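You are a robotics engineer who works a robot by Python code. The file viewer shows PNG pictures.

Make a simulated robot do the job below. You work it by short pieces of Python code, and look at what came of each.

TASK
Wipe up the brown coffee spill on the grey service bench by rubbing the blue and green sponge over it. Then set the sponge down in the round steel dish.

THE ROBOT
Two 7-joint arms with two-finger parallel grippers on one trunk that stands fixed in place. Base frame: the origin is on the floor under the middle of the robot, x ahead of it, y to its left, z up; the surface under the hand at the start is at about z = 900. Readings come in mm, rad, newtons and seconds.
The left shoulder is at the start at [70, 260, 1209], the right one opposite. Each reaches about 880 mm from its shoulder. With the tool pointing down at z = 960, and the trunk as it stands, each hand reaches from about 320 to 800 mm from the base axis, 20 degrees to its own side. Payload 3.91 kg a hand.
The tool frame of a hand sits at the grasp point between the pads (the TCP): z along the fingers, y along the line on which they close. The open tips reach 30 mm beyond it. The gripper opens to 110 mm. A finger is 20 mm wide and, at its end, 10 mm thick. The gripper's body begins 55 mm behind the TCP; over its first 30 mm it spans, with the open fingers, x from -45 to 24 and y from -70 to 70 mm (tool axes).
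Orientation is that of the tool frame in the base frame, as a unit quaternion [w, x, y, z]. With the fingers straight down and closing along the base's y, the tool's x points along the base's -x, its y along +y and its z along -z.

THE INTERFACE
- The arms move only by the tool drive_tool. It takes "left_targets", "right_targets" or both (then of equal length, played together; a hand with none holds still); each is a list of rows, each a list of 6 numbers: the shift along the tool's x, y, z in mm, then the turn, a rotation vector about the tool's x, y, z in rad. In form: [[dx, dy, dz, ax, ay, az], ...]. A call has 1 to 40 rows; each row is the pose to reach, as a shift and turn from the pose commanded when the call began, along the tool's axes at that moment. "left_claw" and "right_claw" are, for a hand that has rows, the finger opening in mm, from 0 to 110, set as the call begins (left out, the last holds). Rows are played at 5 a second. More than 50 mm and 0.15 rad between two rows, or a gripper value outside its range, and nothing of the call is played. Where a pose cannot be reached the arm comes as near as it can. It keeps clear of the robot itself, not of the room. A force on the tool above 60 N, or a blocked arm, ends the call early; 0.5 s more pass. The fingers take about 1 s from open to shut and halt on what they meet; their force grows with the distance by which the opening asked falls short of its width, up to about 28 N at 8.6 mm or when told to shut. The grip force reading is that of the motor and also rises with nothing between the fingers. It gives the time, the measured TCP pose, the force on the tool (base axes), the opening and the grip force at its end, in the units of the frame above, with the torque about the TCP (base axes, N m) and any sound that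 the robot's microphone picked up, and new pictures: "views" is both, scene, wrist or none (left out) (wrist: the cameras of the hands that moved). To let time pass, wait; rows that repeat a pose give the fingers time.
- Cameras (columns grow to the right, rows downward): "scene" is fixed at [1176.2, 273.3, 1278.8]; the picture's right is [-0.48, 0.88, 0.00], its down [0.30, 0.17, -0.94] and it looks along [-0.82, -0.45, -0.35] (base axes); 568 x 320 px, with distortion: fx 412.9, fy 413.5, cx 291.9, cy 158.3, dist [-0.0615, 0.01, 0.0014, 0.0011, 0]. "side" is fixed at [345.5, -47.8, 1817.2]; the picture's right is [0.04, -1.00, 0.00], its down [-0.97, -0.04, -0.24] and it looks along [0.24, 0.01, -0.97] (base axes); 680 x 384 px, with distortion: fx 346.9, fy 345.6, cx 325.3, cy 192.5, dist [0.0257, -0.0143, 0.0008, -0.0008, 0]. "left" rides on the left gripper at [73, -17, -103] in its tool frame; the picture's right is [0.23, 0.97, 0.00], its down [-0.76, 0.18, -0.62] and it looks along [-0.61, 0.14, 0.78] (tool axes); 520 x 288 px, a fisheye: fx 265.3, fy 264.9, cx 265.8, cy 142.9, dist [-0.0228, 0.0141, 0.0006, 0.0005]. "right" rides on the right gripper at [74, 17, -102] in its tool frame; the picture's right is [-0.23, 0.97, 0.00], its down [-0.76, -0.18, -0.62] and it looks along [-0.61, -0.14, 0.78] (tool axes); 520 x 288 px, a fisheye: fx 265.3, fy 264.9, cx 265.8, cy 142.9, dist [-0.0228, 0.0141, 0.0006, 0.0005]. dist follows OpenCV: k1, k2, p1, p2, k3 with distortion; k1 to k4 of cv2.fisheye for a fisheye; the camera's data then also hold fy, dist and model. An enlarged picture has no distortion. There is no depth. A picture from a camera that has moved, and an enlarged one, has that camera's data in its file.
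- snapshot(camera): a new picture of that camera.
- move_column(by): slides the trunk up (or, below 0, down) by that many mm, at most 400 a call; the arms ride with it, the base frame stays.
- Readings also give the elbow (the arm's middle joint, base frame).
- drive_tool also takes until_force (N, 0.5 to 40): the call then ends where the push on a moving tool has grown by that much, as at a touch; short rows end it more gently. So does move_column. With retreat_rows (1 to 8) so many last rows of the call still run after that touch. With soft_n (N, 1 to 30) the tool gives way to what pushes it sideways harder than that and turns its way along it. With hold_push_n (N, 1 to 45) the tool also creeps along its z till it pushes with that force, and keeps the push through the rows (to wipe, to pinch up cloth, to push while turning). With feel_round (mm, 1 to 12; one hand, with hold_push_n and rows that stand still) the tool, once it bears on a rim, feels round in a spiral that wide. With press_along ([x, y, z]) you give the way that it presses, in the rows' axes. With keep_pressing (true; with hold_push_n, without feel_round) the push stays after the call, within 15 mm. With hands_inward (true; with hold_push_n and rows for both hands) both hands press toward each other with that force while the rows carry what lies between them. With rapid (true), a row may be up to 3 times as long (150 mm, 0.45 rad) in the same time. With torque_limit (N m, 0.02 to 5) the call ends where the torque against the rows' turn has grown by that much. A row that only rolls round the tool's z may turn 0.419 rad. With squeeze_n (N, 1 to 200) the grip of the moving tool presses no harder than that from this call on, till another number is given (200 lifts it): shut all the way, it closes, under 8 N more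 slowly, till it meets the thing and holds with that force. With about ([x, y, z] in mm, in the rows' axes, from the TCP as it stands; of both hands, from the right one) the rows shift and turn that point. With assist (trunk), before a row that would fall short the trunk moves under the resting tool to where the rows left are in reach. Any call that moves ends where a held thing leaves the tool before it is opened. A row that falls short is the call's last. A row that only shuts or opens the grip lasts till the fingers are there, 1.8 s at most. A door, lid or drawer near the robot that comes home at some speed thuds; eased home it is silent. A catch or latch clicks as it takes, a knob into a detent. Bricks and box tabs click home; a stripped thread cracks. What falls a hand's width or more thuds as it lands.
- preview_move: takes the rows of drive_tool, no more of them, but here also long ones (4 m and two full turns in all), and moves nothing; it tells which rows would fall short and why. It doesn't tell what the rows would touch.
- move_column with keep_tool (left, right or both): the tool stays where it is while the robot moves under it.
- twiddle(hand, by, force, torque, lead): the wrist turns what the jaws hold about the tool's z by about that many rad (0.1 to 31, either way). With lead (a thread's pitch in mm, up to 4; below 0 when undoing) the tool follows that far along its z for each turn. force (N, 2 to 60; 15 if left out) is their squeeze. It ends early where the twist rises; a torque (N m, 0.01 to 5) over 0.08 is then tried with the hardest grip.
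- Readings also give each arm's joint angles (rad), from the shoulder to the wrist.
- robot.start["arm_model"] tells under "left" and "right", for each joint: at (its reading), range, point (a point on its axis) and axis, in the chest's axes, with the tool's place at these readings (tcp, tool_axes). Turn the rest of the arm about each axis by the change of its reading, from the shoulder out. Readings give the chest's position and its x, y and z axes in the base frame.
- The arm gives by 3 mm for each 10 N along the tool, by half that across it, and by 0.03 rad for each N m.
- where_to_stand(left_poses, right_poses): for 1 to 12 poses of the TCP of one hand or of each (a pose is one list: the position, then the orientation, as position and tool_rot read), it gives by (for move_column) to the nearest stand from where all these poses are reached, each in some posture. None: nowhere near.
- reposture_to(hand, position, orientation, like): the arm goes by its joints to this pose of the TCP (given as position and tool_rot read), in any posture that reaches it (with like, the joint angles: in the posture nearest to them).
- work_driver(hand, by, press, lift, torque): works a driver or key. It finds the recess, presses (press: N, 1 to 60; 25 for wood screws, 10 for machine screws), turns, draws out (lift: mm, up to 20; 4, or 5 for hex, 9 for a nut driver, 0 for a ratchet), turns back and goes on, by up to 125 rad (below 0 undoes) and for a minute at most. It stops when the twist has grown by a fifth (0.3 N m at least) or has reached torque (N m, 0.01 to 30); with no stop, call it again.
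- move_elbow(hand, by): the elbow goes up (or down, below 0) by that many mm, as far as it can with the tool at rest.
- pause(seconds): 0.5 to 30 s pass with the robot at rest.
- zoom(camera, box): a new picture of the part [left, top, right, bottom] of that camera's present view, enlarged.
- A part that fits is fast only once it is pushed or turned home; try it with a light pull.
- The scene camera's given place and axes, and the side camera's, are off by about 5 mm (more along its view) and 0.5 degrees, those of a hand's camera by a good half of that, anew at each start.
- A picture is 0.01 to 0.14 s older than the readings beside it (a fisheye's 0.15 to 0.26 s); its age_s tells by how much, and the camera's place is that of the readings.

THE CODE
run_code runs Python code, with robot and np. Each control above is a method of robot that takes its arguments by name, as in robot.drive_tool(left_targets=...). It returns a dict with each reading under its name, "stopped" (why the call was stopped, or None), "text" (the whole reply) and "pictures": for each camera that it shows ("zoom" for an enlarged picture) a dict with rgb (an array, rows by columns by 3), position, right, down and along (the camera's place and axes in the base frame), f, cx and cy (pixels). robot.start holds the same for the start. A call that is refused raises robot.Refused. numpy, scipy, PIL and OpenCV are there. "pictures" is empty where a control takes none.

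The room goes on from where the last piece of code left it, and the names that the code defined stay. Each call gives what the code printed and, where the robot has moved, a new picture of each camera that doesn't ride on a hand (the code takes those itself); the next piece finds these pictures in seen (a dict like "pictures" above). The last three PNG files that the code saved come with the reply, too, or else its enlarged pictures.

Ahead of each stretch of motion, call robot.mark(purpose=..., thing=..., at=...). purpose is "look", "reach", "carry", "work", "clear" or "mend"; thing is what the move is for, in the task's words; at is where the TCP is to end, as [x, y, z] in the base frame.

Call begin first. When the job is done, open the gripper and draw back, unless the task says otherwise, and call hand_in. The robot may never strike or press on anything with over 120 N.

Request:
begin()

```text
The code runs in /workdir/runs/start0.
clock: 0.0
left_position: [611.1, 166.5, 1218.1]
left_tool_rot: [0.0, 0.0, 1.0, 0.0]
left_contact_force: [-0.2, -0.3, 0.1]
left_wrist_torque: [0.02, 0.0, 0.0]
left_width: 110.0
left_grasp_force: 0.0
left_joint angles: [2.283, 0.023, -2.318, 0.99, -1.459, 0.965, 2.307]
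left_elbow: [371.0, 246.3, 1439.0]
right_position: [520.9, -359.6, 1140.3]
right_tool_rot: [0.0, 0.0, 1.0, 0.001]
right_contact_force: [0.2, 0.6, 0.2]
right_wrist_torque: [0.03, 0.03, -0.01]
right_width: 110.3
right_grasp_force: 0.1
right_joint angles: [-0.661, 2.56, 0.637, 1.735, -1.126, 0.66, 2.519]
right_elbow: [291.0, -452.5, 1452.7]
trunk travel left (down, up): [-719.0, 221.0]
chest position: [0.7, 0.0, 1208.7]
chest axes: [[1.0, 0.0002, -0.0002], [-0.0002, 1.0, 0.0001], [0.0002, -0.0001, 1.0]]
at 0 s; pictures: scene, side
```

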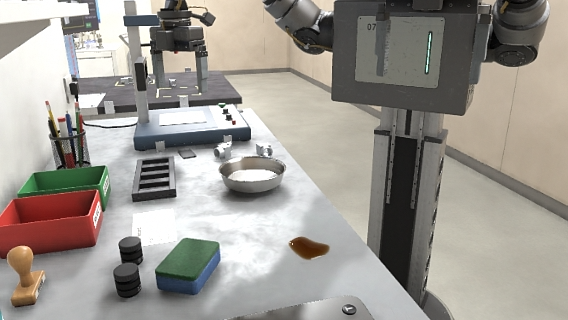

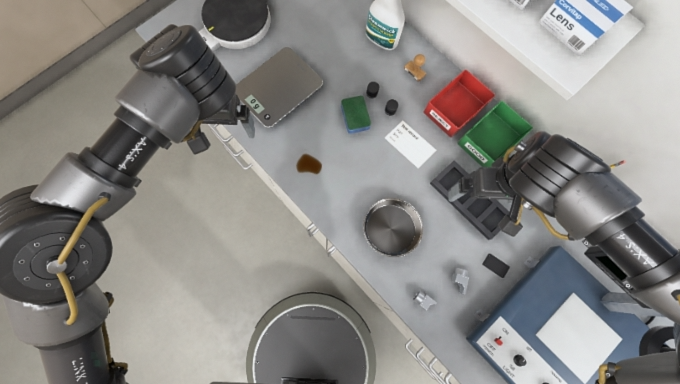

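```python
print(robot.start.keys())
print(robot.start['arm_model'])
for k,v in robot.start['pictures'].items():
    print(k,{a:b for a,b in v.items() if a!='rgb'})
z1=robot.zoom(camera='side',box=[280,70,420,190])
z2=robot.zoom(camera='scene',box=[130,210,350,310])
z3=robot.zoom(camera='side',box=[340,180,450,270])
for z in (z1,z2,z3):
    print({a:b for a,b in z['pictures']['zoom'].items() if a!='rgb'}, z['pictures']['zoom']['rgb'].shape)
```

```text
dict_keys(['stopped', 'text', 'clock', 'left_position', 'left_tool_rot', 'left_contact_force', 'left_wrist_torque', 'left_width', 'left_grasp_force', 'left_joint angles', 'left_elbow', 'right_position', 'right_tool_rot', 'right_contact_force', 'right_wrist_torque', 'right_width', 'right_grasp_force', 'right_joint angles', 'right_elbow', 'trunk travel left (down, up)', 'chest position', 'chest axes', 'pictures', 'arm_model'])
{'left': {'at': [2.28254, 0.02234, -2.3178, 0.98873, -1.45997, 0.96517, 2.30802], 'range': [[-1.15192, 2.96706], [-0.40143, 2.56563], [-2.56563, 2.56563], [0.03491, 2.51327], [-1.46608, 1.46608], [-2.00713, 2.00713], [-3.00197, 3.00197]], 'point': [[69.8, 187.9, 0.1], [69.8, 260.3, 0.1], [155.7, 262.8, 74.2], [370.3, 246.0, 231.6], [567.2, 119.8, 242.8], [610.1, 166.9, 198.7], [610.1, 166.9, 143.7]], 'axis': [[0.0, -1.0, 0.0001], [-0.6533, 0.0001, 0.7571], [-0.7569, -0.0224, -0.6531], [0.4678, 0.6792, -0.5655], [-0.3814, -0.422, -0.8225], [-0.7406, 0.6719, -0.0013], [-0.0013, 0.0005, 1.0]], 'slides': [False, False, False, False, False, False, False], 'tcp': [610.3, 166.9, 8.7], 'tool_axes': [[-1.0, -0.0003, -0.0013], [-0.0003, 1.0, -0.0005], [0.0013, -0.0005, -1.0]]}, 'right': {'at': [-0.66113, 2.56005, 0.63635, 1.73468, -1.12556, 0.65886, 2.51921], 'range': [[-1.15192, 2.96706], [-0.40143, 2.56563], [-2.56563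, 2.56563], [0.03491, 2.51327], [-1.46608, 1.46608], [-2.00713, 2.00713], [-3.00197, 3.00197]], 'point': [[69.8, -187.6, 0.1], [69.8, -260.0, 0.1], [128.0, -322.4, 75.0], [289.7, -452.5, 242.4], [481.5, -332.3, 182.4], [520.1, -360.0, 121.1], [520.1, -360.0, 66.1]], 'axis': [[0.0, -1.0, 0.0001], [-0.7895, 0.0001, 0.6138], [0.5129, -0.5493, 0.6597], [-0.198, 0.6721, 0.7135], [0.6422, -0.461, 0.6124], [0.583, 0.8125, 0.0001], [0.0002, 0.0, -1.0]], 'slides': [False, False, False, False, False, False, False], 'tcp': [520.1, -360.0, -68.9], 'tool_axes': [[-1.0, 0.0, -0.0002], [0.0, 1.0, 0.0], [0.0002, 0.0, -1.0]]}}
scene {'position': array([1176.2,  273.3, 1278.8]), 'right': array([-0.4832,  0.8755,  0.    ]), 'down': array([ 0.3033,  0.1674, -0.9381]), 'along': array([-0.8213, -0.4532, -0.3464]), 'f': 412.9, 'cx': 291.9, 'cy': 158.3, 'fy': 413.5, 'dist': array([-0.0615,  0.01  ,  0.0014,  0.0011,  0.    ]), 'model': 'radial', 'age_s': 0.039}
right {'position': array([ 448.4, -343.8, 1243.6]), 'right': array([2.288e-01, 9.735e-01, 6.000e-04]), 'down': array([ 0.7606, -0.1792,  0.6239]), 'along': array([ 0.6075, -0.1423, -0.7815]), 'f': 265.3, 'cx': 265.8, 'cy': 142.9, 'fy': 264.9, 'dist': array([-0.0228,  0.0141,  0.0006,  0.0005]), 'model': 'fisheye', 'age_s': 0.2}
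left {'position': array([ 537.9,  148.9, 1319.7]), 'right': array([-2.278e-01,  9.737e-01, -9.000e-04]), 'down': array([0.7611, 0.1787, 0.6235]), 'along': array([ 0.6072,  0.1412, -0.7818]), 'f': 265.3, 'cx': 265.8, 'cy': 142.9, 'fy': 264.9, 'dist': array([-0.0228,  0.0141,  0.0006,  0.0005]), 'model': 'fisheye', 'age_s': 0.164}
side {'position': array([ 345.5,  -47.8, 1817.2]), 'right': array([ 0.0442, -0.999 ,  0.    ]), 'down': array([-0.9698, -0.0429, -0.2402]), 'along': array([ 0.24  ,  0.0106, -0.9707]), 'f': 346.9, 'cx': 325.3, 'cy': 192.5, 'fy': 345.6, 'dist': array([ 0.0257, -0.0143,  0.0008, -0.0008,  0.    ]), 'model': 'radial', 'age_s': 0.044}
{'position': array([ 345.5,  -47.8, 1817.2]), 'right': array([ 0.0442, -0.999 ,  0.    ]), 'down': array([-0.9698, -0.0429, -0.2402]), 'along': array([ 0.24  ,  0.0106, -0.9707]), 'f': 1111.1, 'cx': 260.9, 'cy': 392.8, 'age_s': 0.044} (385, 680, 3)
{'position': array([1176.2,  273.3, 1278.8]), 'right': array([-0.4832,  0.8755,  0.    ]), 'down': array([ 0.3033,  0.1674, -0.9381]), 'along': array([-0.8213, -0.4532, -0.3464]), 'f': 1049.8, 'cx': 419.1, 'cy': -101.9, 'age_s': 0.039} (319, 568, 3)
{'position': array([ 345.5,  -47.8, 1817.2]), 'right': array([ 0.0442, -0.999 ,  0.    ]), 'down': array([-0.9698, -0.0429, -0.2402]), 'along': array([ 0.24  ,  0.0106, -0.9707]), 'f': 1480.8, 'cx': 43.0, 'cy': 53.4, 'age_s': 0.044} (385, 680, 3)
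at 0 s; pictures: 002_zoom.png, 003_zoom.png, 004_zoom.png
```

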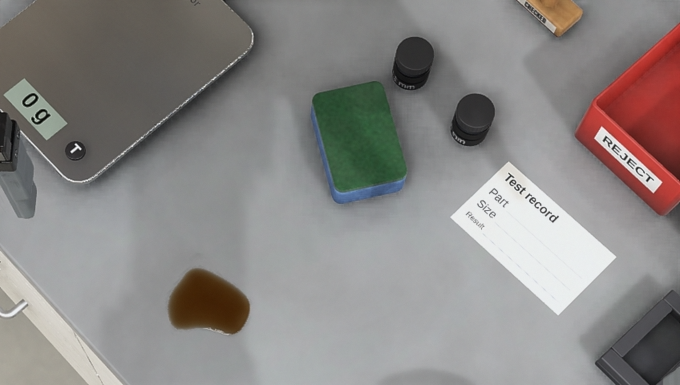

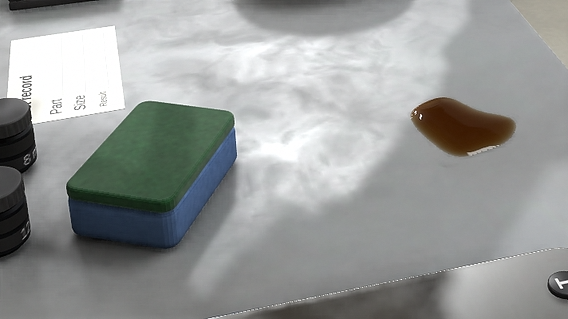

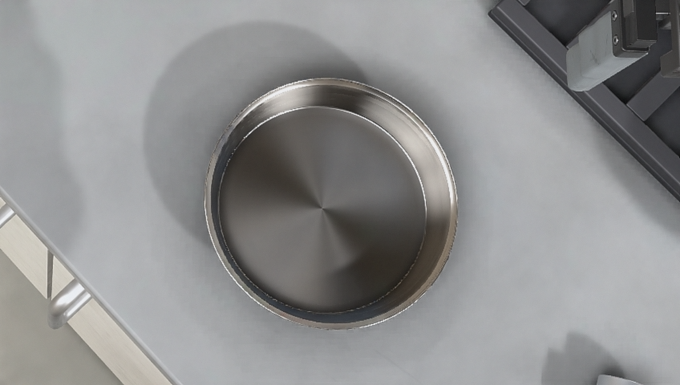

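```python
import cv2
from PIL import Image
from scipy.spatial.transform import Rotation as Rot
def ray(p,u,v):
    f=p['f']; fy=p.get('fy',f)
    K=np.array([[f,0,p['cx']],[0,fy,p['cy']],[0,0,1.]])
    pt=np.array([[[u,v]]],float)
    if p.get('model')=='fisheye':
        x,y=cv2.fisheye.undistortPoints(pt,K,np.array(p['dist'],float))[0,0]
    elif p.get('model')=='radial':
        x,y=cv2.undistortPoints(pt,K,np.array(p['dist'],float))[0,0]
    else:
        x=(u-p['cx'])/f;y=(v-p['cy'])/fy
    d=np.array(p['right'])*x+np.array(p['down'])*y+np.array(p['along'])
    return np.array(p['position'],float),d/np.linalg.norm(d)
def onz(p,u,v,z):
    o,d=ray(p,u,v); return o+d*(z-o[2])/d[2]
def tri(*rs):
    A=np.zeros((3,3));b=np.zeros(3)
    for o,d in rs:
        M=np.eye(3)-np.outer(d,d);A+=M;b+=M@o
    x=np.linalg.solve(A,b)
    return x,[round(np.linalg.norm(np.cross(x-o,d)),1) for o,d in rs]
def proj(p,X):
    X=np.atleast_2d(np.array(X,float))-np.array(p['position'])
    c=np.stack([X@np.array(p['right']),X@np.array(p['down']),X@np.array(p['along'])],1)
    f=p['f']; fy=p.get('fy',f)
    K=np.array([[f,0,p['cx']],[0,fy,p['cy']],[0,0,1.]])
    if p.get('model')=='fisheye':
        return cv2.fisheye.projectPoints(c[None],np.zeros(3),np.zeros(3),K,np.array(p['dist'],float))[0][0]
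    d=np.array(p['dist'],float) if p.get('model')=='radial' else np.zeros(5)
    return cv2.projectPoints(c,np.zeros(3),np.zeros(3),K,d)[0][:,0]
np.set_printoptions(precision=1,suppress=True)
A=z1['pictures']['zoom'];B=z2['pictures']['zoom'];C=z3['pictures']['zoom']
print('card',tri(ray(A,451,217),ray(B,125,109)),tri(ray(A,558,314),ray(B,114,26)),tri(ray(A,616,257),ray(B,11,40)))
print('spill',tri(ray(A,208,303),ray(B,463,128)))
s1=robot.zoom(camera='side',box=[325,80,405,145])['pictures']['zoom']
s2=robot.zoom(camera='scene',box=[140,230,240,300])['pictures']['zoom']
s3=robot.zoom(camera='scene',box=[205,145,300,200])['pictures']['zoom']
```

```text
card (array([ 737.2, -196.5,  902.9]), [np.float64(2.1), np.float64(2.1)]) (array([ 651.5, -289.1,  903.4]), [np.float64(1.8), np.float64(1.8)]) (array([ 706. , -340.9,  903.3]), [np.float64(1.7), np.float64(1.7)])
spill (array([648.8,  12.9, 902.9]), [np.float64(1.7), np.float64(1.7)])
at 0 s; pictures: 005_zoom.png, 006_zoom.png, 007_zoom.png
```

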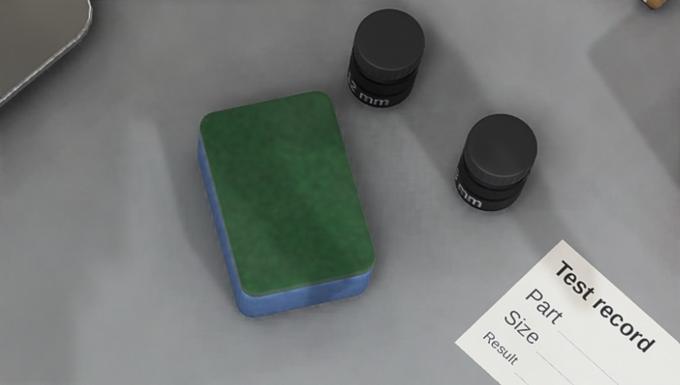

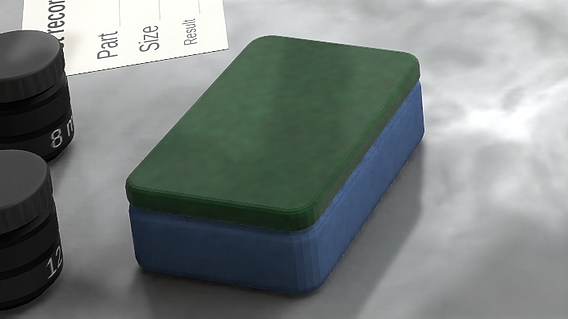

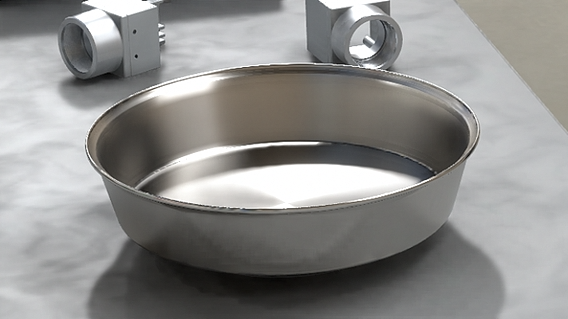

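```python
cs=[((197,115),(311,213)),((328,88),(119,189)),((378,270),(258,33)),((243,299),(426,55))]
P=[]
for a,b in cs:
    x,e=tri(ray(s1,*a),ray(s2,*b));print(x,e);P.append(x)
P=np.array(P);print(P.mean(0),[np.linalg.norm(P[i]-P[(i+1)%4]) for i in range(4)])
d=(P[0]+P[1]-P[2]-P[3]);print(np.degrees(np.arctan2(d[1],d[0])))
Q=np.array([onz(s1,*a,P[:,2].mean()) for a,b in cs]);print(Q)
d=(Q[0]+Q[1]-Q[2]-Q[3]);print(np.degrees(np.arctan2(d[1],d[0])))
S=robot.start['pictures']['scene'];T=robot.start['pictures']['side']
print('lens12',tri(ray(s1,389,40),ray(S,126,270)))
print('lens8',tri(ray(s1,501,145),ray(S,130,243)))
for z in (935,940,945,950):
    pts=np.array([onz(C,*a,z) for a in [(205,205),(458,205),(330,78),(330,329)]])
    pts2=np.array([onz(s3,*a,z) for a in [(86,145),(479,130),(290,64),(270,212)]])
    print(z,pts,pts.mean(0),pts2,pts2.mean(0))
print('dish floor centre',onz(C,322,208,905), onz(C,219,208,905), onz(C,426,208,905))
im=A['rgb'].astype(int)
m=((im[...,0]-im[...,2])>35)
m[:250]=0;m[:,300:]=0;m[:,:140]=0
cn=max(cv2.findContours(m.astype(np.uint8),cv2.RETR_EXTERNAL,cv2.CHAIN_APPROX_NONE)[0],key=len)[:,0]
spill=np.array([onz(A,u,v,903) for u,v in cn]);print(spill[::12],spill.min(0),spill.max(0),spill.mean(0))
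print('edge',[onz(A,*a,903) for a in [(0,250),(125,384)]],[onz(C,*a,903) for a in [(0,188),(180,384)]])
print('scale',[onz(A,*a,920) for a in [(80,183),(254,45),(20,135)]])
for h in ('left','right'):
    Image.fromarray(robot.start['pictures'][h]['rgb']).resize((1040,576)).save(h+'.png')
```

```text
[832.9 -67.8 935.9] [np.float64(2.2), np.float64(2.2)]
[ 850.7 -129.9  934.2] [np.float64(2.2), np.float64(2.2)]
[ 759.2 -155.9  933.3] [np.float64(0.9), np.float64(0.9)]
[742.1 -93.7 933.5] [np.float64(0.6), np.float64(0.6)]
[ 796.2 -111.8  934.2] [np.float64(64.51822696172914), np.float64(95.07916865831096), np.float64(64.56353802195947), np.float64(94.51530889144821)]
15.897438370039488
[[ 835.4  -69.7  934.2]
 [ 852.3 -131.6  934.2]
 [ 759.4 -156.6  934.2]
 [ 742.1  -94.2  934.2]]
14.879366284366396
lens12 (array([ 873.3, -157.8,  940.8]), [np.float64(2.2), np.float64(2.2)])
lens8 (array([ 821. , -210.9,  939.6]), [np.float64(2.6), np.float64(2.6)])
935 [[ 474.5 -139.2  935. ]
 [ 481.2 -290.5  935. ]
 [ 555.9 -214.1  935. ]
 [ 404.6 -213.7  935. ]] [ 479.1 -214.4  935. ] [[ 506.5 -284.1  935. ]
 [ 419.6 -159.3  935. ]
 [ 392.3 -266.5  935. ]
 [ 525.9 -185.4  935. ]] [ 461.1 -223.9  935. ]
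940 [[ 473.8 -138.7  940. ]
 [ 480.4 -289.1  940. ]
 [ 554.7 -213.2  940. ]
 [ 404.3 -212.8  940. ]] [ 478.3 -213.4  940. ] [[ 516.2 -276.   940. ]
 [ 430.6 -153.   940. ]
 [ 403.7 -258.7  940. ]
 [ 535.3 -178.8  940. ]] [ 471.5 -216.6  940. ]
945 [[ 473.  -138.1  945. ]
 [ 479.7 -287.7  945. ]
 [ 553.5 -212.2  945. ]
 [ 404.  -211.9  945. ]] [ 477.6 -212.5  945. ] [[ 526.  -267.9  945. ]
 [ 441.6 -146.8  945. ]
 [ 415.1 -250.8  945. ]
 [ 544.8 -172.1  945. ]] [ 481.9 -209.4  945. ]
950 [[ 472.3 -137.6  950. ]
 [ 478.9 -286.3  950. ]
 [ 552.3 -211.3  950. ]
 [ 403.6 -210.9  950. ]] [ 476.8 -211.5  950. ] [[ 535.7 -259.8  950. ]
 [ 452.6 -140.5  950. ]
 [ 426.5 -243.   950. ]
 [ 554.3 -165.4  950. ]] [ 492.3 -202.2  950. ]
dish floor centre [ 480.2 -214.6  905. ] [ 477.4 -151.   905. ] [ 483.1 -278.9  905. ]
[[679.1  26.2 903. ]
 [669.5  34.3 903. ]
 [658.2  41.4 903. ]
 [647.1  44.2 903. ]
 [636.3  42.6 903. ]
 [627.6  35.2 903. ]
 [628.   24.9 903. ]
 [629.4  14.6 903. ]
 [628.    4.2 903. ]
 [624.9  -6.3 903. ]
 [627.2 -16.5 903. ]
 [638.2 -22.  903. ]
 [649.2 -23.2 903. ]
 [658.9 -15.8 903. ]
 [666.6  -5.  903. ]
 [673.5   5.8 903. ]
 [677.6  16.5 903. ]] [624.  -23.5 903. ] [679.3  44.3 903. ] [648.1  11.8 903. ]
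edge [array([690.1, 196.1, 903. ]), array([574.1,  77.8, 903. ])] [array([484.2, -14.9, 903. ]), array([ 370.1, -129.4,  903. ])]
scale [array([748.8, 128. , 920. ]), array([889.8, -17.5, 920. ]), array([792.1, 184.7, 920. ])]
at 0 s; pictures: left.png, right.png
```

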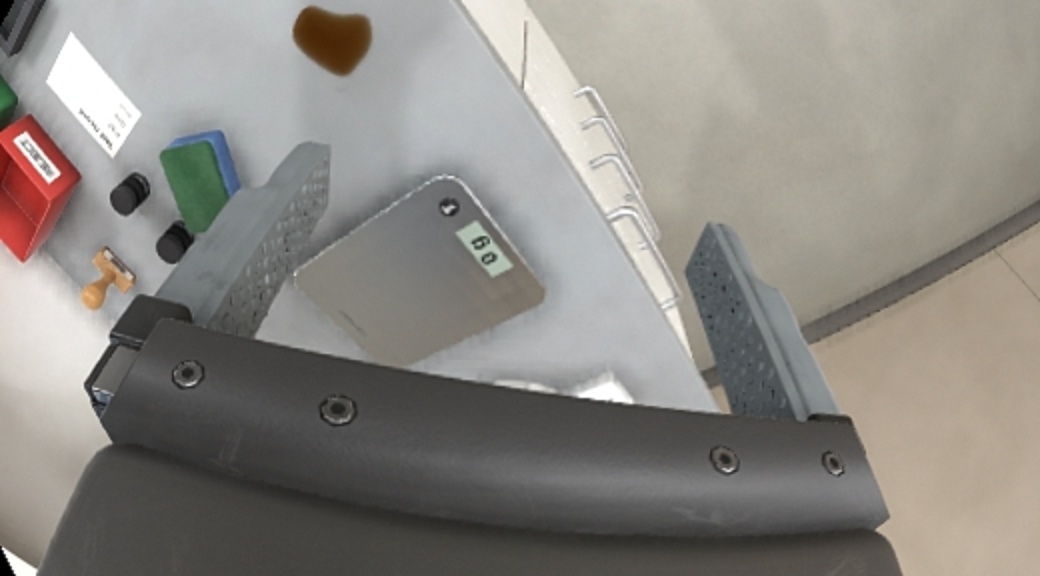

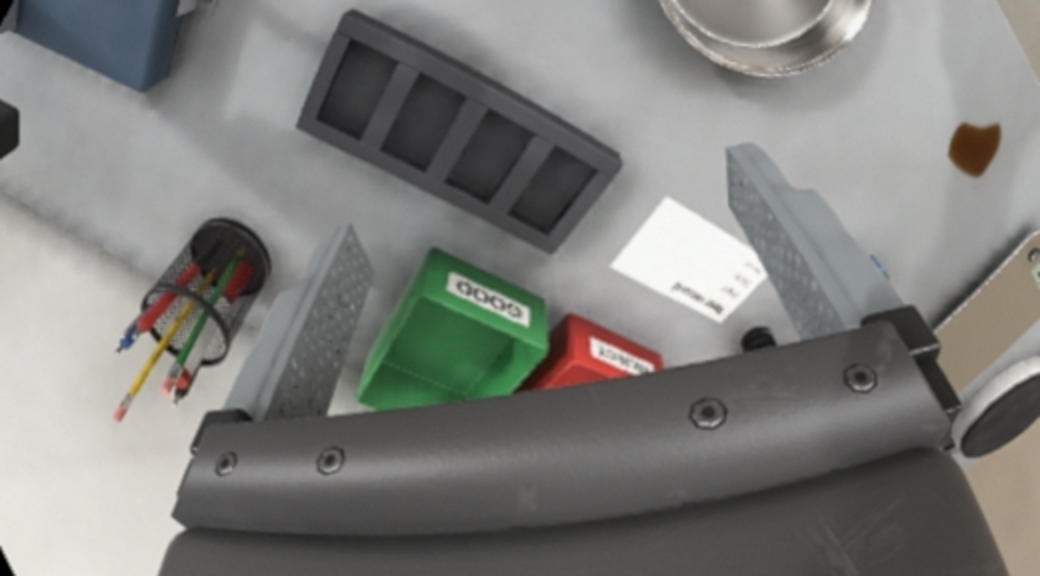

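```python
R0=np.diag([-1.,1,-1])
def ori(yaw,lean): return Rot.from_euler('z',yaw,degrees=True).as_matrix()@Rot.from_euler('y',-lean,degrees=True).as_matrix()@R0
def q2R(q): return Rot.from_quat([q[1],q[2],q[3],q[0]]).as_matrix()
def R2q(R):
    q=Rot.from_matrix(R).as_quat(); return [float(q[3]),float(q[0]),float(q[1]),float(q[2])]
cp=np.array(robot.start['right_position'],float);cR=q2R(robot.start['right_tool_rot'])
def row(p,R,p0=None,Rr=None):
    p0=cp if p0 is None else p0; Rr=cR if Rr is None else Rr
    return [float(a) for a in np.r_[Rr.T@(np.array(p)-p0),Rot.from_matrix(Rr.T@R).as_rotvec()]]
print('shelf',tri(ray(T,568,100),ray(S,92,6)))
sc=np.array([796,-112,922.])
for lean in (0,15,20,25,30):
    R=ori(15.5,lean);p=sc-19*R[:,2]
    print('==',lean,p)
    r=robot.preview_move(right_targets=[row(p+[-15,-4,70],R),row(p,R)])
    print(r['text'])
    try:
        w=robot.where_to_stand(right_poses=[list(map(float,p))+R2q(R)]);print(w['text'])
    except Exception as e: print(e)
```

```text
shelf (array([ 654.6, -440.8, 1285.6]), [np.float64(0.8), np.float64(0.8)])
== 0 [ 796. -112.  941.]
right hand would fall short: row 1, 2 (row 1: joint 2, 5 at its end (1 is at the shoulder); short by 318.0 mm and 0.227 rad; no clear posture reaches the last pose from here; with assist the robot looks for a place from which the rows are in reach)
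by: None
== 15 [ 791.3 -113.3  940.4]
right hand would fall short: row 1, 2 (row 1: joint 2, 5 at its end (1 is at the shoulder); short by 291.0 mm and 0.279 rad; another posture of the arm reaches the last pose; with assist the robot looks for a place from which the rows are in reach)
by: None
== 20 [ 789.7 -113.7  939.9]
right hand would fall short: row 1, 2 (row 1: joint 2, 5 at its end (1 is at the shoulder); short by 278.0 mm and 0.332 rad; another posture of the arm reaches the last pose; with assist the robot looks for a place from which the rows are in reach)
by: None
== 25 [ 788.3 -114.1  939.2]
right hand would fall short: row 1, 2 (row 1: joint 2, 5 at its end (1 is at the shoulder); short by 263.0 mm and 0.349 rad; another posture of the arm reaches the last pose; with assist the robot looks for a place from which the rows are in reach)
by: -100.0
== 30 [ 786.8 -114.5  938.5]
right hand would fall short: row 1, 2 (row 1: joint 1, 2, 5 at its end (1 is at the shoulder); short by 245.0 mm and 0.384 rad; another posture of the arm reaches the last pose; with assist the robot looks for a place from which the rows are in reach)
by: -100.0
at 0 s; pictures: scene, side
```

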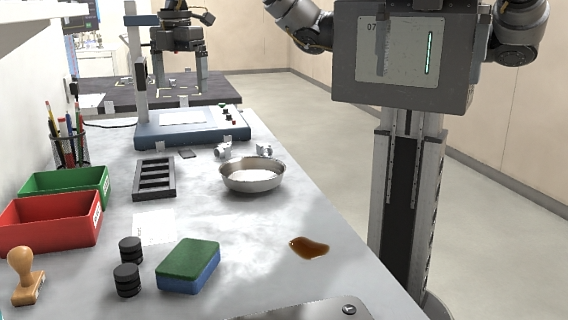

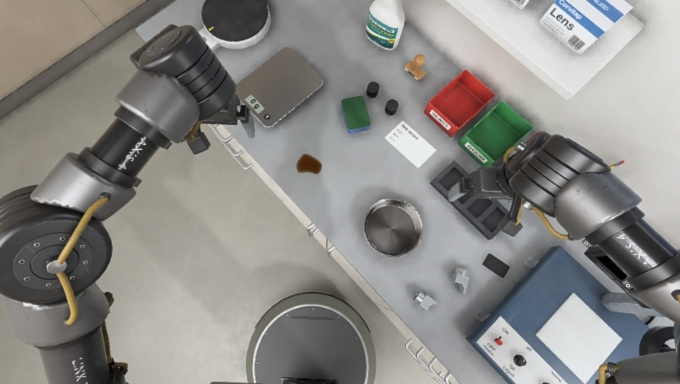

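```python
from scipy.optimize import least_squares
AM=robot.start['arm_model']
def fk(h,q,cz=1208.7):
    m=AM[h];R=np.eye(3);t=np.zeros(3);pts=[]
    for i in range(7):
        p=np.array(m['point'][i]);a=np.array(m['axis'][i]);a=a/np.linalg.norm(a)
        pts.append(R@p+t)
        Ri=Rot.from_rotvec(a*(q[i]-m['at'][i])).as_matrix()
        t=R@(p-Ri@p)+t;R=R@Ri
    off=np.array([0.7,0,cz])
    return R@np.array(m['tcp'])+t+off,R@np.array(m['tool_axes']).T,np.array(pts)+off
def ik(h,p,R,q0,cz=1208.7,w=0.01,mar=0.02):
    rg=np.array(AM[h]['range']);lo=rg[:,0]+mar;hi=rg[:,1]-mar
    q0=np.clip(q0,lo+1e-4,hi-1e-4)
    def f(q):
        a,b,_=fk(h,q,cz);return np.r_[a-p,200*Rot.from_matrix(R.T@b).as_rotvec(),w*(q-q0)]
    s=least_squares(f,q0,bounds=(lo,hi),max_nfev=80)
    return s.x,np.linalg.norm(s.fun[:6])
np.set_printoptions(precision=2,suppress=True,linewidth=170)
qr=np.array(robot.start['right_joint angles']);ql=np.array(robot.start['left_joint angles'])
print(fk('right',qr))
rng=np.random.default_rng(0)
rg=np.array(AM['right']['range'])
for lean in (20,30):
    R=ori(15.5,lean);p=sc-19*R[:,2]
    sols=[]
    for k in range(30):
        q,e=ik('right',p,R,rng.uniform(rg[:,0],rg[:,1]))
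        if e<1: sols.append(q)
    print(lean)
    for q in sorted(sols,key=lambda q:q[2]): print(q,fk('right',q)[2][3])
```

```text
(array([ 520.55, -359.72, 1139.93]), array([[-1., -0., -0.],
       [-0.,  1.,  0.],
       [ 0.,  0., -1.]]), array([[  70.5 , -187.6 , 1208.8 ],
       [  70.5 , -260.  , 1208.8 ],
       [ 128.69, -322.4 , 1283.71],
       [ 290.36, -452.5 , 1451.14],
       [ 482.1 , -332.16, 1391.22],
       [ 520.71, -359.85, 1329.93],
       [ 520.67, -359.81, 1274.93]]))
20
[ 1.4  -0.11 -0.31  0.13 -0.68 -1.06  0.61] [ 445.38 -210.15 1175.53]
[ 1.4  -0.1  -0.31  0.14 -0.68 -1.07  0.61] [ 445.26 -211.19 1172.74]
[ 1.38 -0.1  -0.3   0.17 -0.68 -1.09  0.61] [ 444.95 -212.92 1167.61]
[ 1.35 -0.1  -0.27  0.24 -0.68 -1.13  0.61] [ 443.96 -215.72 1156.89]
[ 1.33 -0.09 -0.24  0.29 -0.67 -1.17  0.59] [ 442.74 -217.17 1147.75]
[ 1.16 -0.21 -0.03  0.6   0.17 -1.42 -0.25] [ 421.99 -179.86 1089.81]
30
[ 1.55  0.06 -1.75  0.65 -0.95 -0.05  1.92] [ 449.86 -253.72 1195.38]
[ 1.54  0.06 -1.71  0.64 -0.97 -0.07  1.89] [ 449.76 -253.77 1192.79]
[ 1.54  0.06 -1.7   0.64 -0.97 -0.08  1.88] [ 449.73 -253.77 1192.23]
[ 1.53  0.07 -1.66  0.63 -0.98 -0.1   1.85] [ 449.63 -253.8  1190.07]
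[ 1.52  0.07 -1.64  0.62 -0.99 -0.12  1.83] [ 449.54 -253.81 1188.34]
[ 1.51  0.07 -1.59  0.61 -1.   -0.15  1.8 ] [ 449.39 -253.84 1185.72]
[ 1.4   0.06 -1.13  0.55 -1.06 -0.49  1.49] [ 446.68 -256.28 1157.75]
[ 1.4   0.06 -1.11  0.55 -1.06 -0.5   1.48] [ 446.56 -256.41 1156.89]
[ 1.37  0.06 -1.01  0.55 -1.06 -0.58  1.41] [ 445.46 -257.48 1149.41]
[ 1.32  0.06 -0.83  0.57 -1.05 -0.72  1.3 ] [ 443.05 -258.82 1135.77]
[ 1.12 -0.02 -0.27  0.74 -0.8  -1.2   0.77] [ 423.46 -243.88 1069.94]
[ 0.99 -0.22 -0.04  0.91  0.23 -1.38 -0.33] [ 396.11 -176.77 1032.24]
[ 1.04 -0.29  0.05  0.83  0.59 -1.31 -0.71] [ 398.87 -152.59 1051.44]
[ 1.71 -0.38  2.37  0.79  0.71  0.2  -2.5 ] [ 429.4  -139.12 1235.37]
at 0 s; pictures: none, as the robot has not moved
```

```python
def jpath(q0,q1,n=11,show=True):
    a=fk('right',q0)[0];b=fk('right',q1)[0];d=(b-a);L=np.linalg.norm(d);d/=max(L,1e-6);mx=0
    for s in np.linspace(0,1,n):
        p,R,pts=fk('right',q0+(q1-q0)*s)
        t=np.clip((p-a)@d,0,L);dev=np.linalg.norm(p-a-t*d);mx=max(mx,dev)
        if show: print(round(s,2),p.round(),R[:,2],'el',pts[3].round(),'wr',pts[5].round(),round(dev))
    return mx
R=ori(15.5,28);p=sc-19*R[:,2]-100*R[:,2]
for q0 in ([1.55,0.06,-1.75,.65,-.95,-.05,1.92],[1.1,0.06,-.8,.9,-1.05,-.7,1.3]):
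    q,e=ik('right',p,R,np.array(q0));print(q,e);jpath(qr,q)
a=robot.zoom(camera='side',box=[440,200,680,384])['pictures']['zoom']
b=robot.zoom(camera='scene',box=[0,0,300,170])['pictures']['zoom']
```

```text
[ 1.64  0.22 -1.5   0.99 -1.25 -0.22  2.03] 0.0003290280860171071
0.0 [ 521. -360. 1140.] [-0.  0. -1.] el [ 290. -453. 1451.] wr [ 521. -360. 1330.] 0
0.1 [ 509. -497. 1176.] [ 0.2   0.02 -0.98] el [ 208. -527. 1441.] wr [ 471. -501. 1362.] 142
0.2 [ 470. -606. 1161.] [ 0.33  0.05 -0.94] el [ 139. -585. 1393.] wr [ 407. -616. 1340.] 252
0.3 [ 439. -667. 1097.] [ 0.41  0.11 -0.9 ] el [  98. -623. 1317.] wr [ 360. -688. 1269.] 321
0.4 [ 439. -672. 1007.] [ 0.45  0.2  -0.87] el [  96. -638. 1229.] wr [ 354. -711. 1173.] 349
0.5 [ 476. -623.  923.] [ 0.44  0.32 -0.84] el [ 134. -630. 1151.] wr [ 392. -683. 1083.] 344
0.6 [ 538. -532.  870.] [ 0.39  0.42 -0.82] el [ 201. -599. 1098.] wr [ 463. -611. 1026.] 320
0.7 [ 606. -420.  859.] [ 0.33  0.46 -0.82] el [ 284. -547. 1082.] wr [ 544. -508. 1016.] 279
0.8 [ 665. -306.  887.] [ 0.28  0.43 -0.86] el [ 363. -479. 1105.] wr [ 611. -388. 1049.] 205
0.9 [ 710. -207.  944.] [ 0.32  0.31 -0.9 ] el [ 421. -399. 1162.] wr [ 650. -266. 1115.] 109
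1.0 [ 742. -127. 1027.] [ 0.45  0.13 -0.88] el [ 445. -312. 1239.] wr [ 656. -151. 1195.] 0
[ 1.47  0.17 -0.99  0.88 -1.44 -0.61  1.8 ] 0.00011841156421769703
0.0 [ 521. -360. 1140.] [-0.  0. -1.] el [ 290. -453. 1451.] wr [ 521. -360. 1330.] 0
0.1 [ 519. -494. 1183.] [ 0.23  0.01 -0.97] el [ 211. -527. 1439.] wr [ 474. -495. 1367.] 141
0.2 [ 487. -609. 1178.] [ 0.39 -0.   -0.92] el [ 144. -585. 1390.] wr [ 413. -608. 1353.] 254
0.3 [ 455. -683. 1123.] [ 0.47  0.01 -0.88] el [ 103. -623. 1314.] wr [ 366. -685. 1291.] 331
0.4 [ 448. -705. 1037.] [ 0.5   0.06 -0.87] el [  99. -638. 1227.] wr [ 354. -717. 1201.] 367
0.5 [ 479. -671.  948.] [ 0.49  0.15 -0.86] el [ 131. -629. 1145.] wr [ 386. -700. 1111.] 368
0.6 [ 538. -591.  885.] [ 0.45  0.25 -0.85] el [ 194. -597. 1086.] wr [ 452. -639. 1047.] 344
0.7 [ 610. -479.  864.] [ 0.4   0.33 -0.86] el [ 274. -544. 1060.] wr [ 534. -541. 1027.] 306
0.8 [ 675. -356.  887.] [ 0.35  0.33 -0.87] el [ 353. -474. 1073.] wr [ 607. -419. 1052.] 230
0.9 [ 720. -235.  944.] [ 0.36  0.26 -0.89] el [ 416. -390. 1119.] wr [ 651. -285. 1114.] 124
1.0 [ 742. -127. 1027.] [ 0.45  0.13 -0.88] el [ 448. -299. 1188.] wr [ 656. -151. 1195.] 0
at 0 s; pictures: 019_zoom.png, 020_zoom.png
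```

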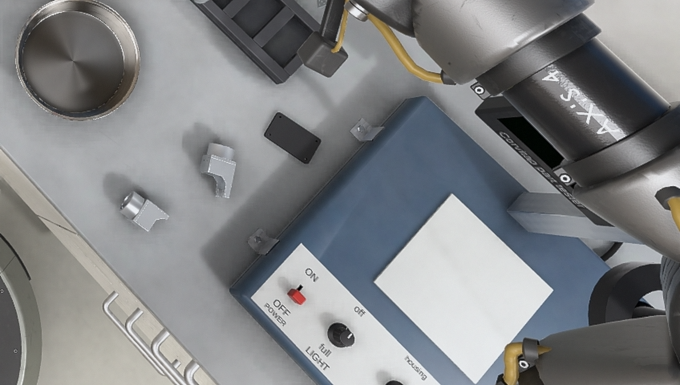

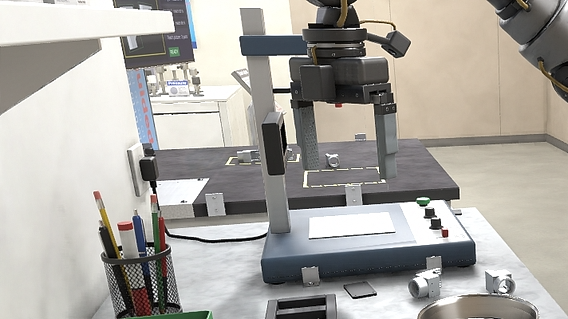

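```python
print('col base',tri(ray(a,519,212),ray(b,279,232)))
print('plate',tri(ray(a,453,194),ray(b,309,239)),tri(ray(a,374,282),ray(b,396,232)),tri(ray(a,553,290),ray(b,309,218)))
print('switch',tri(ray(a,296,295),ray(b,445,232)))
cb=tri(ray(a,519,212),ray(b,279,232))[0]
def vert(p,u,v,xy):
    return tri(ray(p,u,v),(np.r_[xy[:2],0.],np.array([0,0,1.])))
print('col top',vert(b,251,9,cb),'arm',vert(b,255,36,cb),vert(b,255,55,cb))
pc=onz(a,463,287,955);print('plate c',pc,vert(b,338,104,pc))
print('shelf',onz(T,447,0,1286),onz(T,568,100,1286),onz(T,644,25,1286))
print('wall base',onz(T,405,20,903),onz(T,470,72,903))
print('pens',tri(ray(S,70,150),ray(robot.start['pictures']['right'],105,140)), tri(ray(S,47,102),ray(robot.start['pictures']['right'],60,208)))
c=robot.zoom(camera='scene',box=[100,0,260,150])['pictures']['zoom']
d=robot.zoom(camera='side',box=[420,0,680,200])['pictures']['zoom']
e=robot.zoom(camera='side',box=[540,230,680,384])['pictures']['zoom']
```

```text
col base (array([ 324.28, -719.99,  944.49]), [np.float64(2.4), np.float64(2.4)])
plate (array([ 338.63, -640.16,  948.34]), [np.float64(1.7), np.float64(1.7)]) (array([ 240.15, -539.93,  949.6 ]), [np.float64(1.3), np.float64(1.3)]) (array([ 240.94, -738.7 ,  949.48]), [np.float64(0.5), np.float64(0.5)])
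switch (array([ 224.17, -449.03,  957.49]), [np.float64(0.7), np.float64(0.7)])
col top (array([ 324.51, -720.19, 1298.94]), [np.float64(0.3), np.float64(0.3)]) arm (array([ 324.24, -719.96, 1259.84]), [np.float64(0.1), np.float64(0.1)]) (array([ 325.61, -721.12, 1231.8 ]), [np.float64(1.7), np.float64(1.7)])
plate c [ 240.57 -635.89  955.  ] (array([ 241.98, -637.33, 1153.98]), [np.float64(2.0), np.float64(2.0)])
shelf [ 847.82 -246.93 1286.  ] [ 655.11 -441.21 1286.  ] [ 809.52 -594.   1286.  ]
wall base [1131.38 -258.96  903.  ] [ 958.54 -448.94  903.  ]
pens (array([ 615.02, -654.74,  950.41]), [np.float64(4.9), np.float64(4.9)]) (array([ 629.98, -694.36, 1073.18]), [np.float64(0.5), np.float64(0.5)])
at 0 s; pictures: 021_zoom.png, 022_zoom.png, 023_zoom.png
```

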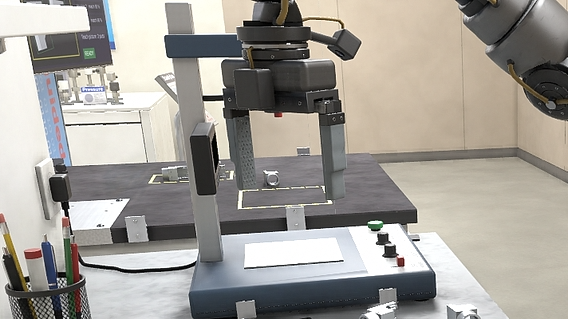

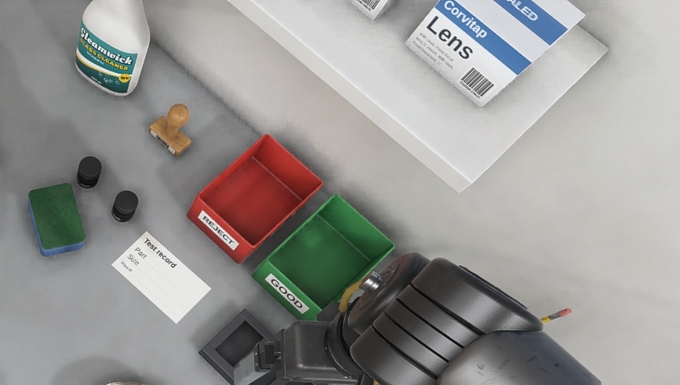

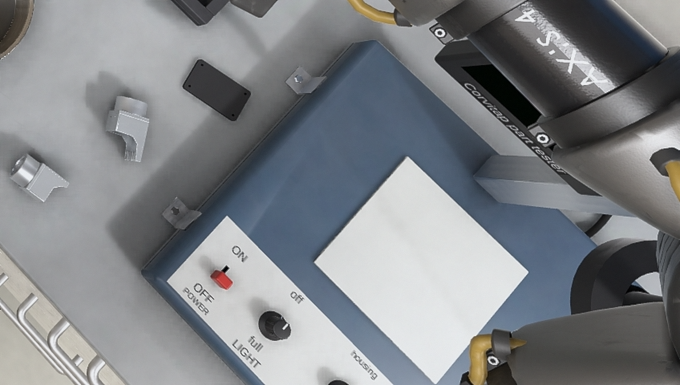

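```python
print('ring',vert(e,630,297,[241,-638]),[onz(e,570,295,z) for z in (1160,1200)],[onz(e,625,238,z) for z in (1160,1200)])
def fkv(h,Q,cz=1208.7):
    m=AM[h];n=len(Q);R=np.tile(np.eye(3),(n,1,1));t=np.zeros((n,3));pts=[]
    for i in range(7):
        p=np.array(m['point'][i]);a_=np.array(m['axis'][i]);a_=a_/np.linalg.norm(a_)
        pts.append(R@p+t)
        K=np.array([[0,-a_[2],a_[1]],[a_[2],0,-a_[0]],[-a_[1],a_[0],0]]);th=(Q[:,i]-m['at'][i])[:,None,None]
        Ri=np.eye(3)+np.sin(th)*K+(1-np.cos(th))*(K@K)
        t=np.einsum('nij,nj->ni',R,p-Ri@p)+t;R=R@Ri
    off=np.array([0.7,0,cz])
    return R@np.array(m['tcp'])+t+off,R@np.array(m['tool_axes']).T,np.stack(pts,1)+off
def spheres(h,Q,cz=1208.7):
    p,R,J=fkv(h,Q,cz);C=[];r=[]
    for s in (.4,.6,.8): C.append(J[:,1]+s*(J[:,3]-J[:,1]));r.append(60)
    C.append(J[:,3]);r.append(80)
    for s in (.33,.66): C.append(J[:,3]+s*(J[:,4]-J[:,3]));r.append(52)
    C.append(J[:,4]);r.append(62);C.append(J[:,5]);r.append(58)
    for v,rr in (([0,0,-130],50),([-10,35,-80],45),([-10,-35,-80],45),([74,17 if h=='right' else -17,-108],28),([0,60,-25],18),([0,-60,-25],18),([0,60,18],14),([0,-60,18],14)):
        C.append(p+R@np.array(v,float));r.append(rr)
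    return np.stack(C,1),np.array(r),p,R
def dseg(X,a,b):
    a=np.array(a,float);b=np.array(b,float);t=np.clip(((X-a)@(b-a))/((b-a)@(b-a)),0,1)
    return np.linalg.norm(X-a-t[...,None]*(b-a),axis=-1)
def dbox(X,lo,hi):
    q=np.maximum(np.array(lo)-X,X-np.array(hi));return np.linalg.norm(np.maximum(q,0),axis=-1)+np.minimum(q.max(-1),0)
LC,Lr,_,_=spheres('left',ql[None])
def clear(Q,cz=1208.7):
    X,r,p,R=spheres('right',Q,cz);o={}
    o['head']=dseg(X,[241,-638,1160],[241,-638,1262])-48-r
    o['arm']=dseg(X,[241,-638,1246],[340,-737,1246])-35-r
    o['col']=dseg(X,[335,-730,950],[335,-730,1290])-30-r
    o['disp']=dseg(X,[345,-690,1090],[400,-640,1090])-50-r
    U=np.stack([(X[...,0]-X[...,1])/2**.5,(X[...,0]+X[...,1])/2**.5,X[...,2]],-1)
    o['shelf']=dbox(U,[1096/2**.5,214/2**.5,1255],[1000,1200,1300])-r
    o['boxes']=dbox(U,[1170/2**.5,240/2**.5,1255],[1000,1200,1480])-r
    o['wall']=1400/2**.5-U[...,0]-r
    o['base']=dbox(U,[400,-420,880],[800,-140,985])-r
    o['bench']=dbox(U,[350,-800,800],[1000,1200,945])-r
    o['chest']=(dbox(X,[-120,-185,cz-130],[150,185,cz+200])-r)[:,3:]
    o['left']=(np.linalg.norm(X[:,:,None]-(LC[0]+[0,0,cz-1208.7]),axis=-1)-Lr).min(-1)-r
    return {k:v.min(1) for k,v in o.items()},p,R
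print({k:v.round() for k,v in clear(qr[None])[0].items()})
from scipy.optimize import minimize
Rg=ori(15.5,28);pg=sc-19*Rg[:,2];pre=pg-110*Rg[:,2]
ss=np.linspace(0,1,21)[:,None]
def evalp(qs,cz):
    Q=np.concatenate([qs[i]+ss*(qs[i+1]-qs[i]) for i in range(len(qs)-1)])
    o,p,R=clear(Q,cz);devs=[];sink=[]
    for i in range(len(qs)-1):
        pp=p[i*21:(i+1)*21];devs.append(dseg(pp,pp[0],pp[-1]).max());sink.append(min(pp[0,2],pp[-1,2])-pp[:,2].min())
    return o,p,R,np.array(devs),np.array(sink)
def cost(x,cz):
    qs=[qr,x[:7],x[7:]];o,p,R,dv,sk=evalp(qs,cz)
    c=np.linalg.norm(np.diff(p,axis=0),axis=1).sum()
    c+=100*np.arccos(np.clip((np.einsum('nij,nij->n',R[1:],R[:-1])-1)/2,-1,1-1e-9)).sum()
    for k,v in o.items(): c+=0.1*(np.maximum((60 if k not in('bench','shelf') else 45)-v,0)**2).sum()
    c+=(np.maximum(dv-150,0)**2).sum()+(np.maximum(sk-25,0)**2).sum()
    c+=0.1*((p[-1]-pre)**2).sum()+5000*((R[-1]-Rg)**2).sum()
    return c
import time
bd=[(l+.08,h-.08) for l,h in rg]*2
res={}
for cz in (1208.7,):
  for k in range(6):
    t0=time.time()
    x0=np.r_[[rng.uniform(0,2.8),rng.uniform(1.1,1.9),0,2.2,-1,0.3,2.3],[1.8,0.1,-2.1,1,-1.1,.3,2.2]];x0[2]=np.clip(-x0[0]+rng.uniform(-.3,.3),-2.4,2.4)
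    s=minimize(cost,x0,args=(cz,),bounds=bd,method='L-BFGS-B',options=dict(maxiter=120))
    o,p,R,dv,sk=evalp([qr,s.x[:7],s.x[7:]],cz);res[(cz,k)]=s.x
    print(cz,k,round(s.fun),s.x,p[20],p[-1],dv,sk,{k:round(v.min()) for k,v in o.items()},round(time.time()-t0))
```

```text
ring (array([ 247.09, -638.95, 1160.27]), [np.float64(6.2), np.float64(6.2)]) [array([ 252.6 , -598.43, 1160.  ]), array([ 258.25, -564.92, 1200.  ])] [array([ 292.22, -643.87, 1160.  ]), array([ 295.46, -607.59, 1200.  ])]
{'head': array([141.]), 'arm': array([166.]), 'col': array([214.]), 'disp': array([189.]), 'shelf': array([92.]), 'boxes': array([146.]), 'wall': array([291.]), 'base': array([238.]), 'bench': array([163.]), 'chest': array([225.]), 'left': array([340.])}
1208.7 0 11440 [ 1.22  0.52  0.71  2.43 -1.39  0.05  2.72  1.48  0.27 -1.08  1.09 -1.39 -0.52  1.92] [ 359.54 -304.21 1469.67] [ 733.11 -128.84 1036.78] [121.97 153.76] [0. 0.] {'head': -43, 'arm': -9, 'col': 70, 'disp': 13, 'shelf': 92, 'boxes': 146, 'wall': 278, 'base': 19, 'bench': 59, 'chest': 166, 'left': 104} 3
1208.7 1 11196 [ 0.01  1.59  1.75  2.43 -1.39  0.5   2.92  2.06  0.04 -2.31  1.4  -0.78  0.07  2.73] [ 274.98 -385.25 1419.3 ] [ 695.14  -77.01 1045.96] [ 68.32 156.26] [ 0.   22.25] {'head': -42, 'arm': -29, 'col': 69, 'disp': 10, 'shelf': 92, 'boxes': 146, 'wall': 291, 'base': 24, 'bench': 30, 'chest': 165, 'left': 55} 2
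1208.7 2 2196 [ 2.89  1.43 -0.83  2.43 -1.39  0.95  2.92  2.1   0.07 -2.49  1.31 -0.59  0.28  2.69] [ 185.68 -324.8  1403.28] [ 721.1  -122.07 1055.6 ] [156.18 155.  ] [0. 0.] {'head': 35, 'arm': 54, 'col': 138, 'disp': 149, 'shelf': 92, 'boxes': 146, 'wall': 286, 'base': 153, 'bench': 79, 'chest': 59, 'left': 130} 1
1208.7 3 2196 [ 2.89  1.43 -0.83  2.43 -1.39  0.95  2.92  2.1   0.07 -2.49  1.31 -0.59  0.28  2.69] [ 185.68 -324.79 1403.26] [ 721.09 -122.05 1055.6 ] [156.18 154.99] [0. 0.] {'head': 35, 'arm': 54, 'col': 138, 'disp': 149, 'shelf': 92, 'boxes': 146, 'wall': 286, 'base': 153, 'bench': 79, 'chest': 59, 'left': 130} 1
1208.7 4 2196 [ 2.89  1.43 -0.83  2.43 -1.39  0.95  2.92  2.1   0.07 -2.49  1.31 -0.59  0.28  2.69] [ 185.73 -324.82 1403.67] [ 721.35 -122.13 1055.8 ] [156.2  155.02] [0. 0.] {'head': 35, 'arm': 55, 'col': 138, 'disp': 149, 'shelf': 92, 'boxes': 146, 'wall': 286, 'base': 153, 'bench': 79, 'chest': 59, 'left': 130} 1
1208.7 5 11487 [ 1.22  0.52  0.7   2.43 -1.39 -0.15  1.58  1.47  0.26 -1.06  1.05 -1.39 -0.53  1.88] [ 378.1  -333.23 1485.63] [ 737.49 -130.24 1036.99] [123.41 153.31] [0. 0.] {'head': -43, 'arm': -9, 'col': 70, 'disp': 13, 'shelf': 92, 'boxes': 146, 'wall': 265, 'base': 19, 'bench': 59, 'chest': 187, 'left': 115} 2
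at 0 s; pictures: none, as the robot has not moved
```

```python
qpre,_=ik('right',pre,Rg,np.array([1.8,0.1,-2.0,1,-1.1,.1,2.2]));print(qpre)
def cost2(x,cz):
    qs=[qr]+list(x.reshape(-1,7));o,p,R,dv,sk=evalp(qs,cz)
    c=np.linalg.norm(np.diff(p,axis=0),axis=1).sum()
    c+=150*np.arccos(np.clip((np.einsum('nij,nij->n',R[1:],R[:-1])-1)/2,-1,1-1e-9)).sum()
    for k,v in o.items(): c+=0.1*(np.maximum((60 if k not in('bench','shelf') else 50)-v,0)**2).sum()
    c+=(np.maximum(dv-165,0)**2).sum()+(np.maximum(sk-30,0)**2).sum()
    c+=np.linalg.norm(p[-1]-pre)+150*Rot.from_matrix(R[-1].T@Rg).magnitude()
    c+=40*sum(np.linalg.norm(qs[i+1]-qs[i]) for i in range(len(qs)-1))+60*np.linalg.norm(qs[-1]-qpre)
    c+=2e4*max(qs[-1][1]-0.7,0)**2
    return c
res={}
for nv in (1,2,3):
 for cz in (1208.7,1308.7,1408.7):
  best=None
  for k in range(4):
    qe=np.array([rng.uniform(2,2.8),0.5,rng.uniform(-2.4,-1.5),1.9,-1.1,.5,2.4])
    x0=np.concatenate([qr+(qe-qr)*(i+1)/nv+(i<nv-1)*np.array([rng.uniform(0,1),0,0,.5,0,0,0]) for i in range(nv)])
    bd=np.array([(l+.06,h-.06) for l,h in rg]*nv);x0=np.clip(x0,bd[:,0],bd[:,1])
    s=minimize(cost2,x0,args=(cz,),bounds=bd,method='L-BFGS-B',options=dict(maxiter=70))
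    if best is None or s.fun<best.fun: best=s
  s=best;qs=[qr]+list(s.x.reshape(-1,7));o,p,R,dv,sk=evalp(qs,cz);res[(nv,cz)]=qs
  print('==',nv,cz,round(s.fun));print(s.x.reshape(-1,7));print(p[20::21].round(),R[20::21,:,2],dv,sk,{k:round(v.min()) for k,v in o.items()})
```

```text
[ 1.82  0.22 -1.89  1.11 -1.04  0.03  2.25]
== 1 1208.7 11209
[[ 2.26 -0.34  0.6   2.45 -0.19  1.95  2.23]]
[[ 116. -263. 1323.]] [[ 0.17  0.35 -0.92]] [161.07] [0.] {'head': -61, 'arm': -22, 'col': 62, 'disp': 8, 'shelf': 92, 'boxes': 146, 'wall': 289, 'base': 46, 'bench': 86, 'chest': 41, 'left': 215}
== 1 1308.7 3396
[[ 2.91  0.82 -0.14  2.45 -1.41  1.7   2.94]]
[[  43. -287. 1426.]] [[ 0.59  0.29 -0.75]] [160.54] [0.] {'head': 12, 'arm': 36, 'col': 117, 'disp': 213, 'shelf': 89, 'boxes': 143, 'wall': 291, 'base': 273, 'bench': 263, 'chest': 59, 'left': 340}
== 1 1408.7 2425
[[ 2.45  0.72 -1.64  2.45 -0.5   0.64  2.93]]
[[ 263.  -77. 1442.]] [[-0.16  0.58 -0.8 ]] [174.6] [0.] {'head': 34, 'arm': 61, 'col': 106, 'disp': 209, 'shelf': 124, 'boxes': 143, 'wall': 264, 'base': 338, 'bench': 363, 'chest': 48, 'left': 229}
== 2 1208.7 2187
[[ 2.91  1.52 -0.8   2.45 -1.41  1.08  2.94]
 [ 2.91  0.7  -1.7   2.17 -1.41  0.8   2.87]]
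[[ 167. -341. 1375.]
 [ 345. -226. 1365.]] [[ 0.71  0.61 -0.34]
 [ 0.45  0.13 -0.88]] [146.96  28.73] [0. 0.] {'head': 44, 'arm': 61, 'col': 150, 'disp': 155, 'shelf': 92, 'boxes': 146, 'wall': 288, 'base': 141, 'bench': 163, 'chest': 58, 'left': 306}
== 2 1308.7 1804
[[ 2.58  1.48 -1.13  2.45 -1.41  0.87  2.82]
 [ 2.28  0.7  -1.8   2.16 -1.28  0.12  2.79]]
[[ 284. -343. 1404.]
 [ 511. -226. 1270.]] [[ 0.55  0.55 -0.64]
 [ 0.45  0.13 -0.88]] [165.14  36.2 ] [0. 0.] {'head': 50, 'arm': 72, 'col': 133, 'disp': 197, 'shelf': 89, 'boxes': 143, 'wall': 283, 'base': 256, 'bench': 263, 'chest': 138, 'left': 269}
== 2 1408.7 1502
[[ 1.62  1.5  -0.82  2.45 -1.41  0.37  2.45]
 [ 1.86  0.7  -1.72  1.97 -1.25 -0.19  2.56]]
[[ 383. -382. 1361.]
 [ 578. -233. 1249.]] [[ 0.51  0.38 -0.77]
 [ 0.45  0.13 -0.88]] [152.81  15.63] [0. 0.] {'head': 55, 'arm': 84, 'col': 116, 'disp': 188, 'shelf': 124, 'boxes': 143, 'wall': 275, 'base': 314, 'bench': 274, 'chest': 225, 'left': 271}
== 3 1208.7 2012
[[ 0.24  1.83  0.67  2.34 -1.2   0.74  2.57]
 [ 2.91  1.56 -0.86  2.45 -1.41  1.19  2.94]
 [ 2.91  0.7  -1.67  2.19 -1.41  0.81  2.91]]
[[ 340. -360. 1256.]
 [ 164. -346. 1350.]
 [ 336. -222. 1363.]] [[ 0.41  0.46 -0.79]
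 [ 0.64  0.63 -0.44]
 [ 0.45  0.12 -0.88]] [31.62 24.29 27.62] [0. 0. 0.] {'head': 42, 'arm': 60, 'col': 167, 'disp': 168, 'shelf': 92, 'boxes': 146, 'wall': 291, 'base': 161, 'bench': 163, 'chest': 59, 'left': 308}
== 3 1308.7 1497
[[ 0.15  1.65  0.87  2.39 -1.33  0.54  2.57]
 [ 2.81  1.59 -1.55  2.45 -1.41  0.63  2.61]
 [ 2.32  0.7  -2.02  2.06 -1.12  0.09  2.67]]
[[ 362. -382. 1348.]
 [ 330. -381. 1371.]
 [ 543. -247. 1251.]] [[ 0.59  0.45 -0.67]
 [ 0.65  0.48 -0.59]
 [ 0.45  0.13 -0.88]] [24.21 11.3  37.38] [0. 0. 0.] {'head': 50, 'arm': 69, 'col': 155, 'disp': 214, 'shelf': 89, 'boxes': 143, 'wall': 291, 'base': 265, 'bench': 263, 'chest': 190, 'left': 281}
== 3 1408.7 1062
[[-0.48  1.57  0.76  2.26 -0.98  0.03  2.2 ]
 [ 1.91  1.57 -1.62  2.26 -0.98  0.03  2.2 ]
 [ 1.74  0.7  -1.87  1.71 -1.   -0.23  2.28]]
[[ 461. -415. 1293.]
 [ 461. -415. 1293.]
 [ 635. -265. 1167.]] [[ 0.63  0.38 -0.68]
 [ 0.63  0.38 -0.68]
 [ 0.45  0.13 -0.88]] [16.12  0.04 23.4 ] [0.   0.01 0.  ] {'head': 58, 'arm': 87, 'col': 118, 'disp': 197, 'shelf': 60, 'boxes': 114, 'wall': 271, 'base': 305, 'bench': 192, 'chest': 225, 'left': 321}
at 0 s; pictures: none, as the robot has not moved
```

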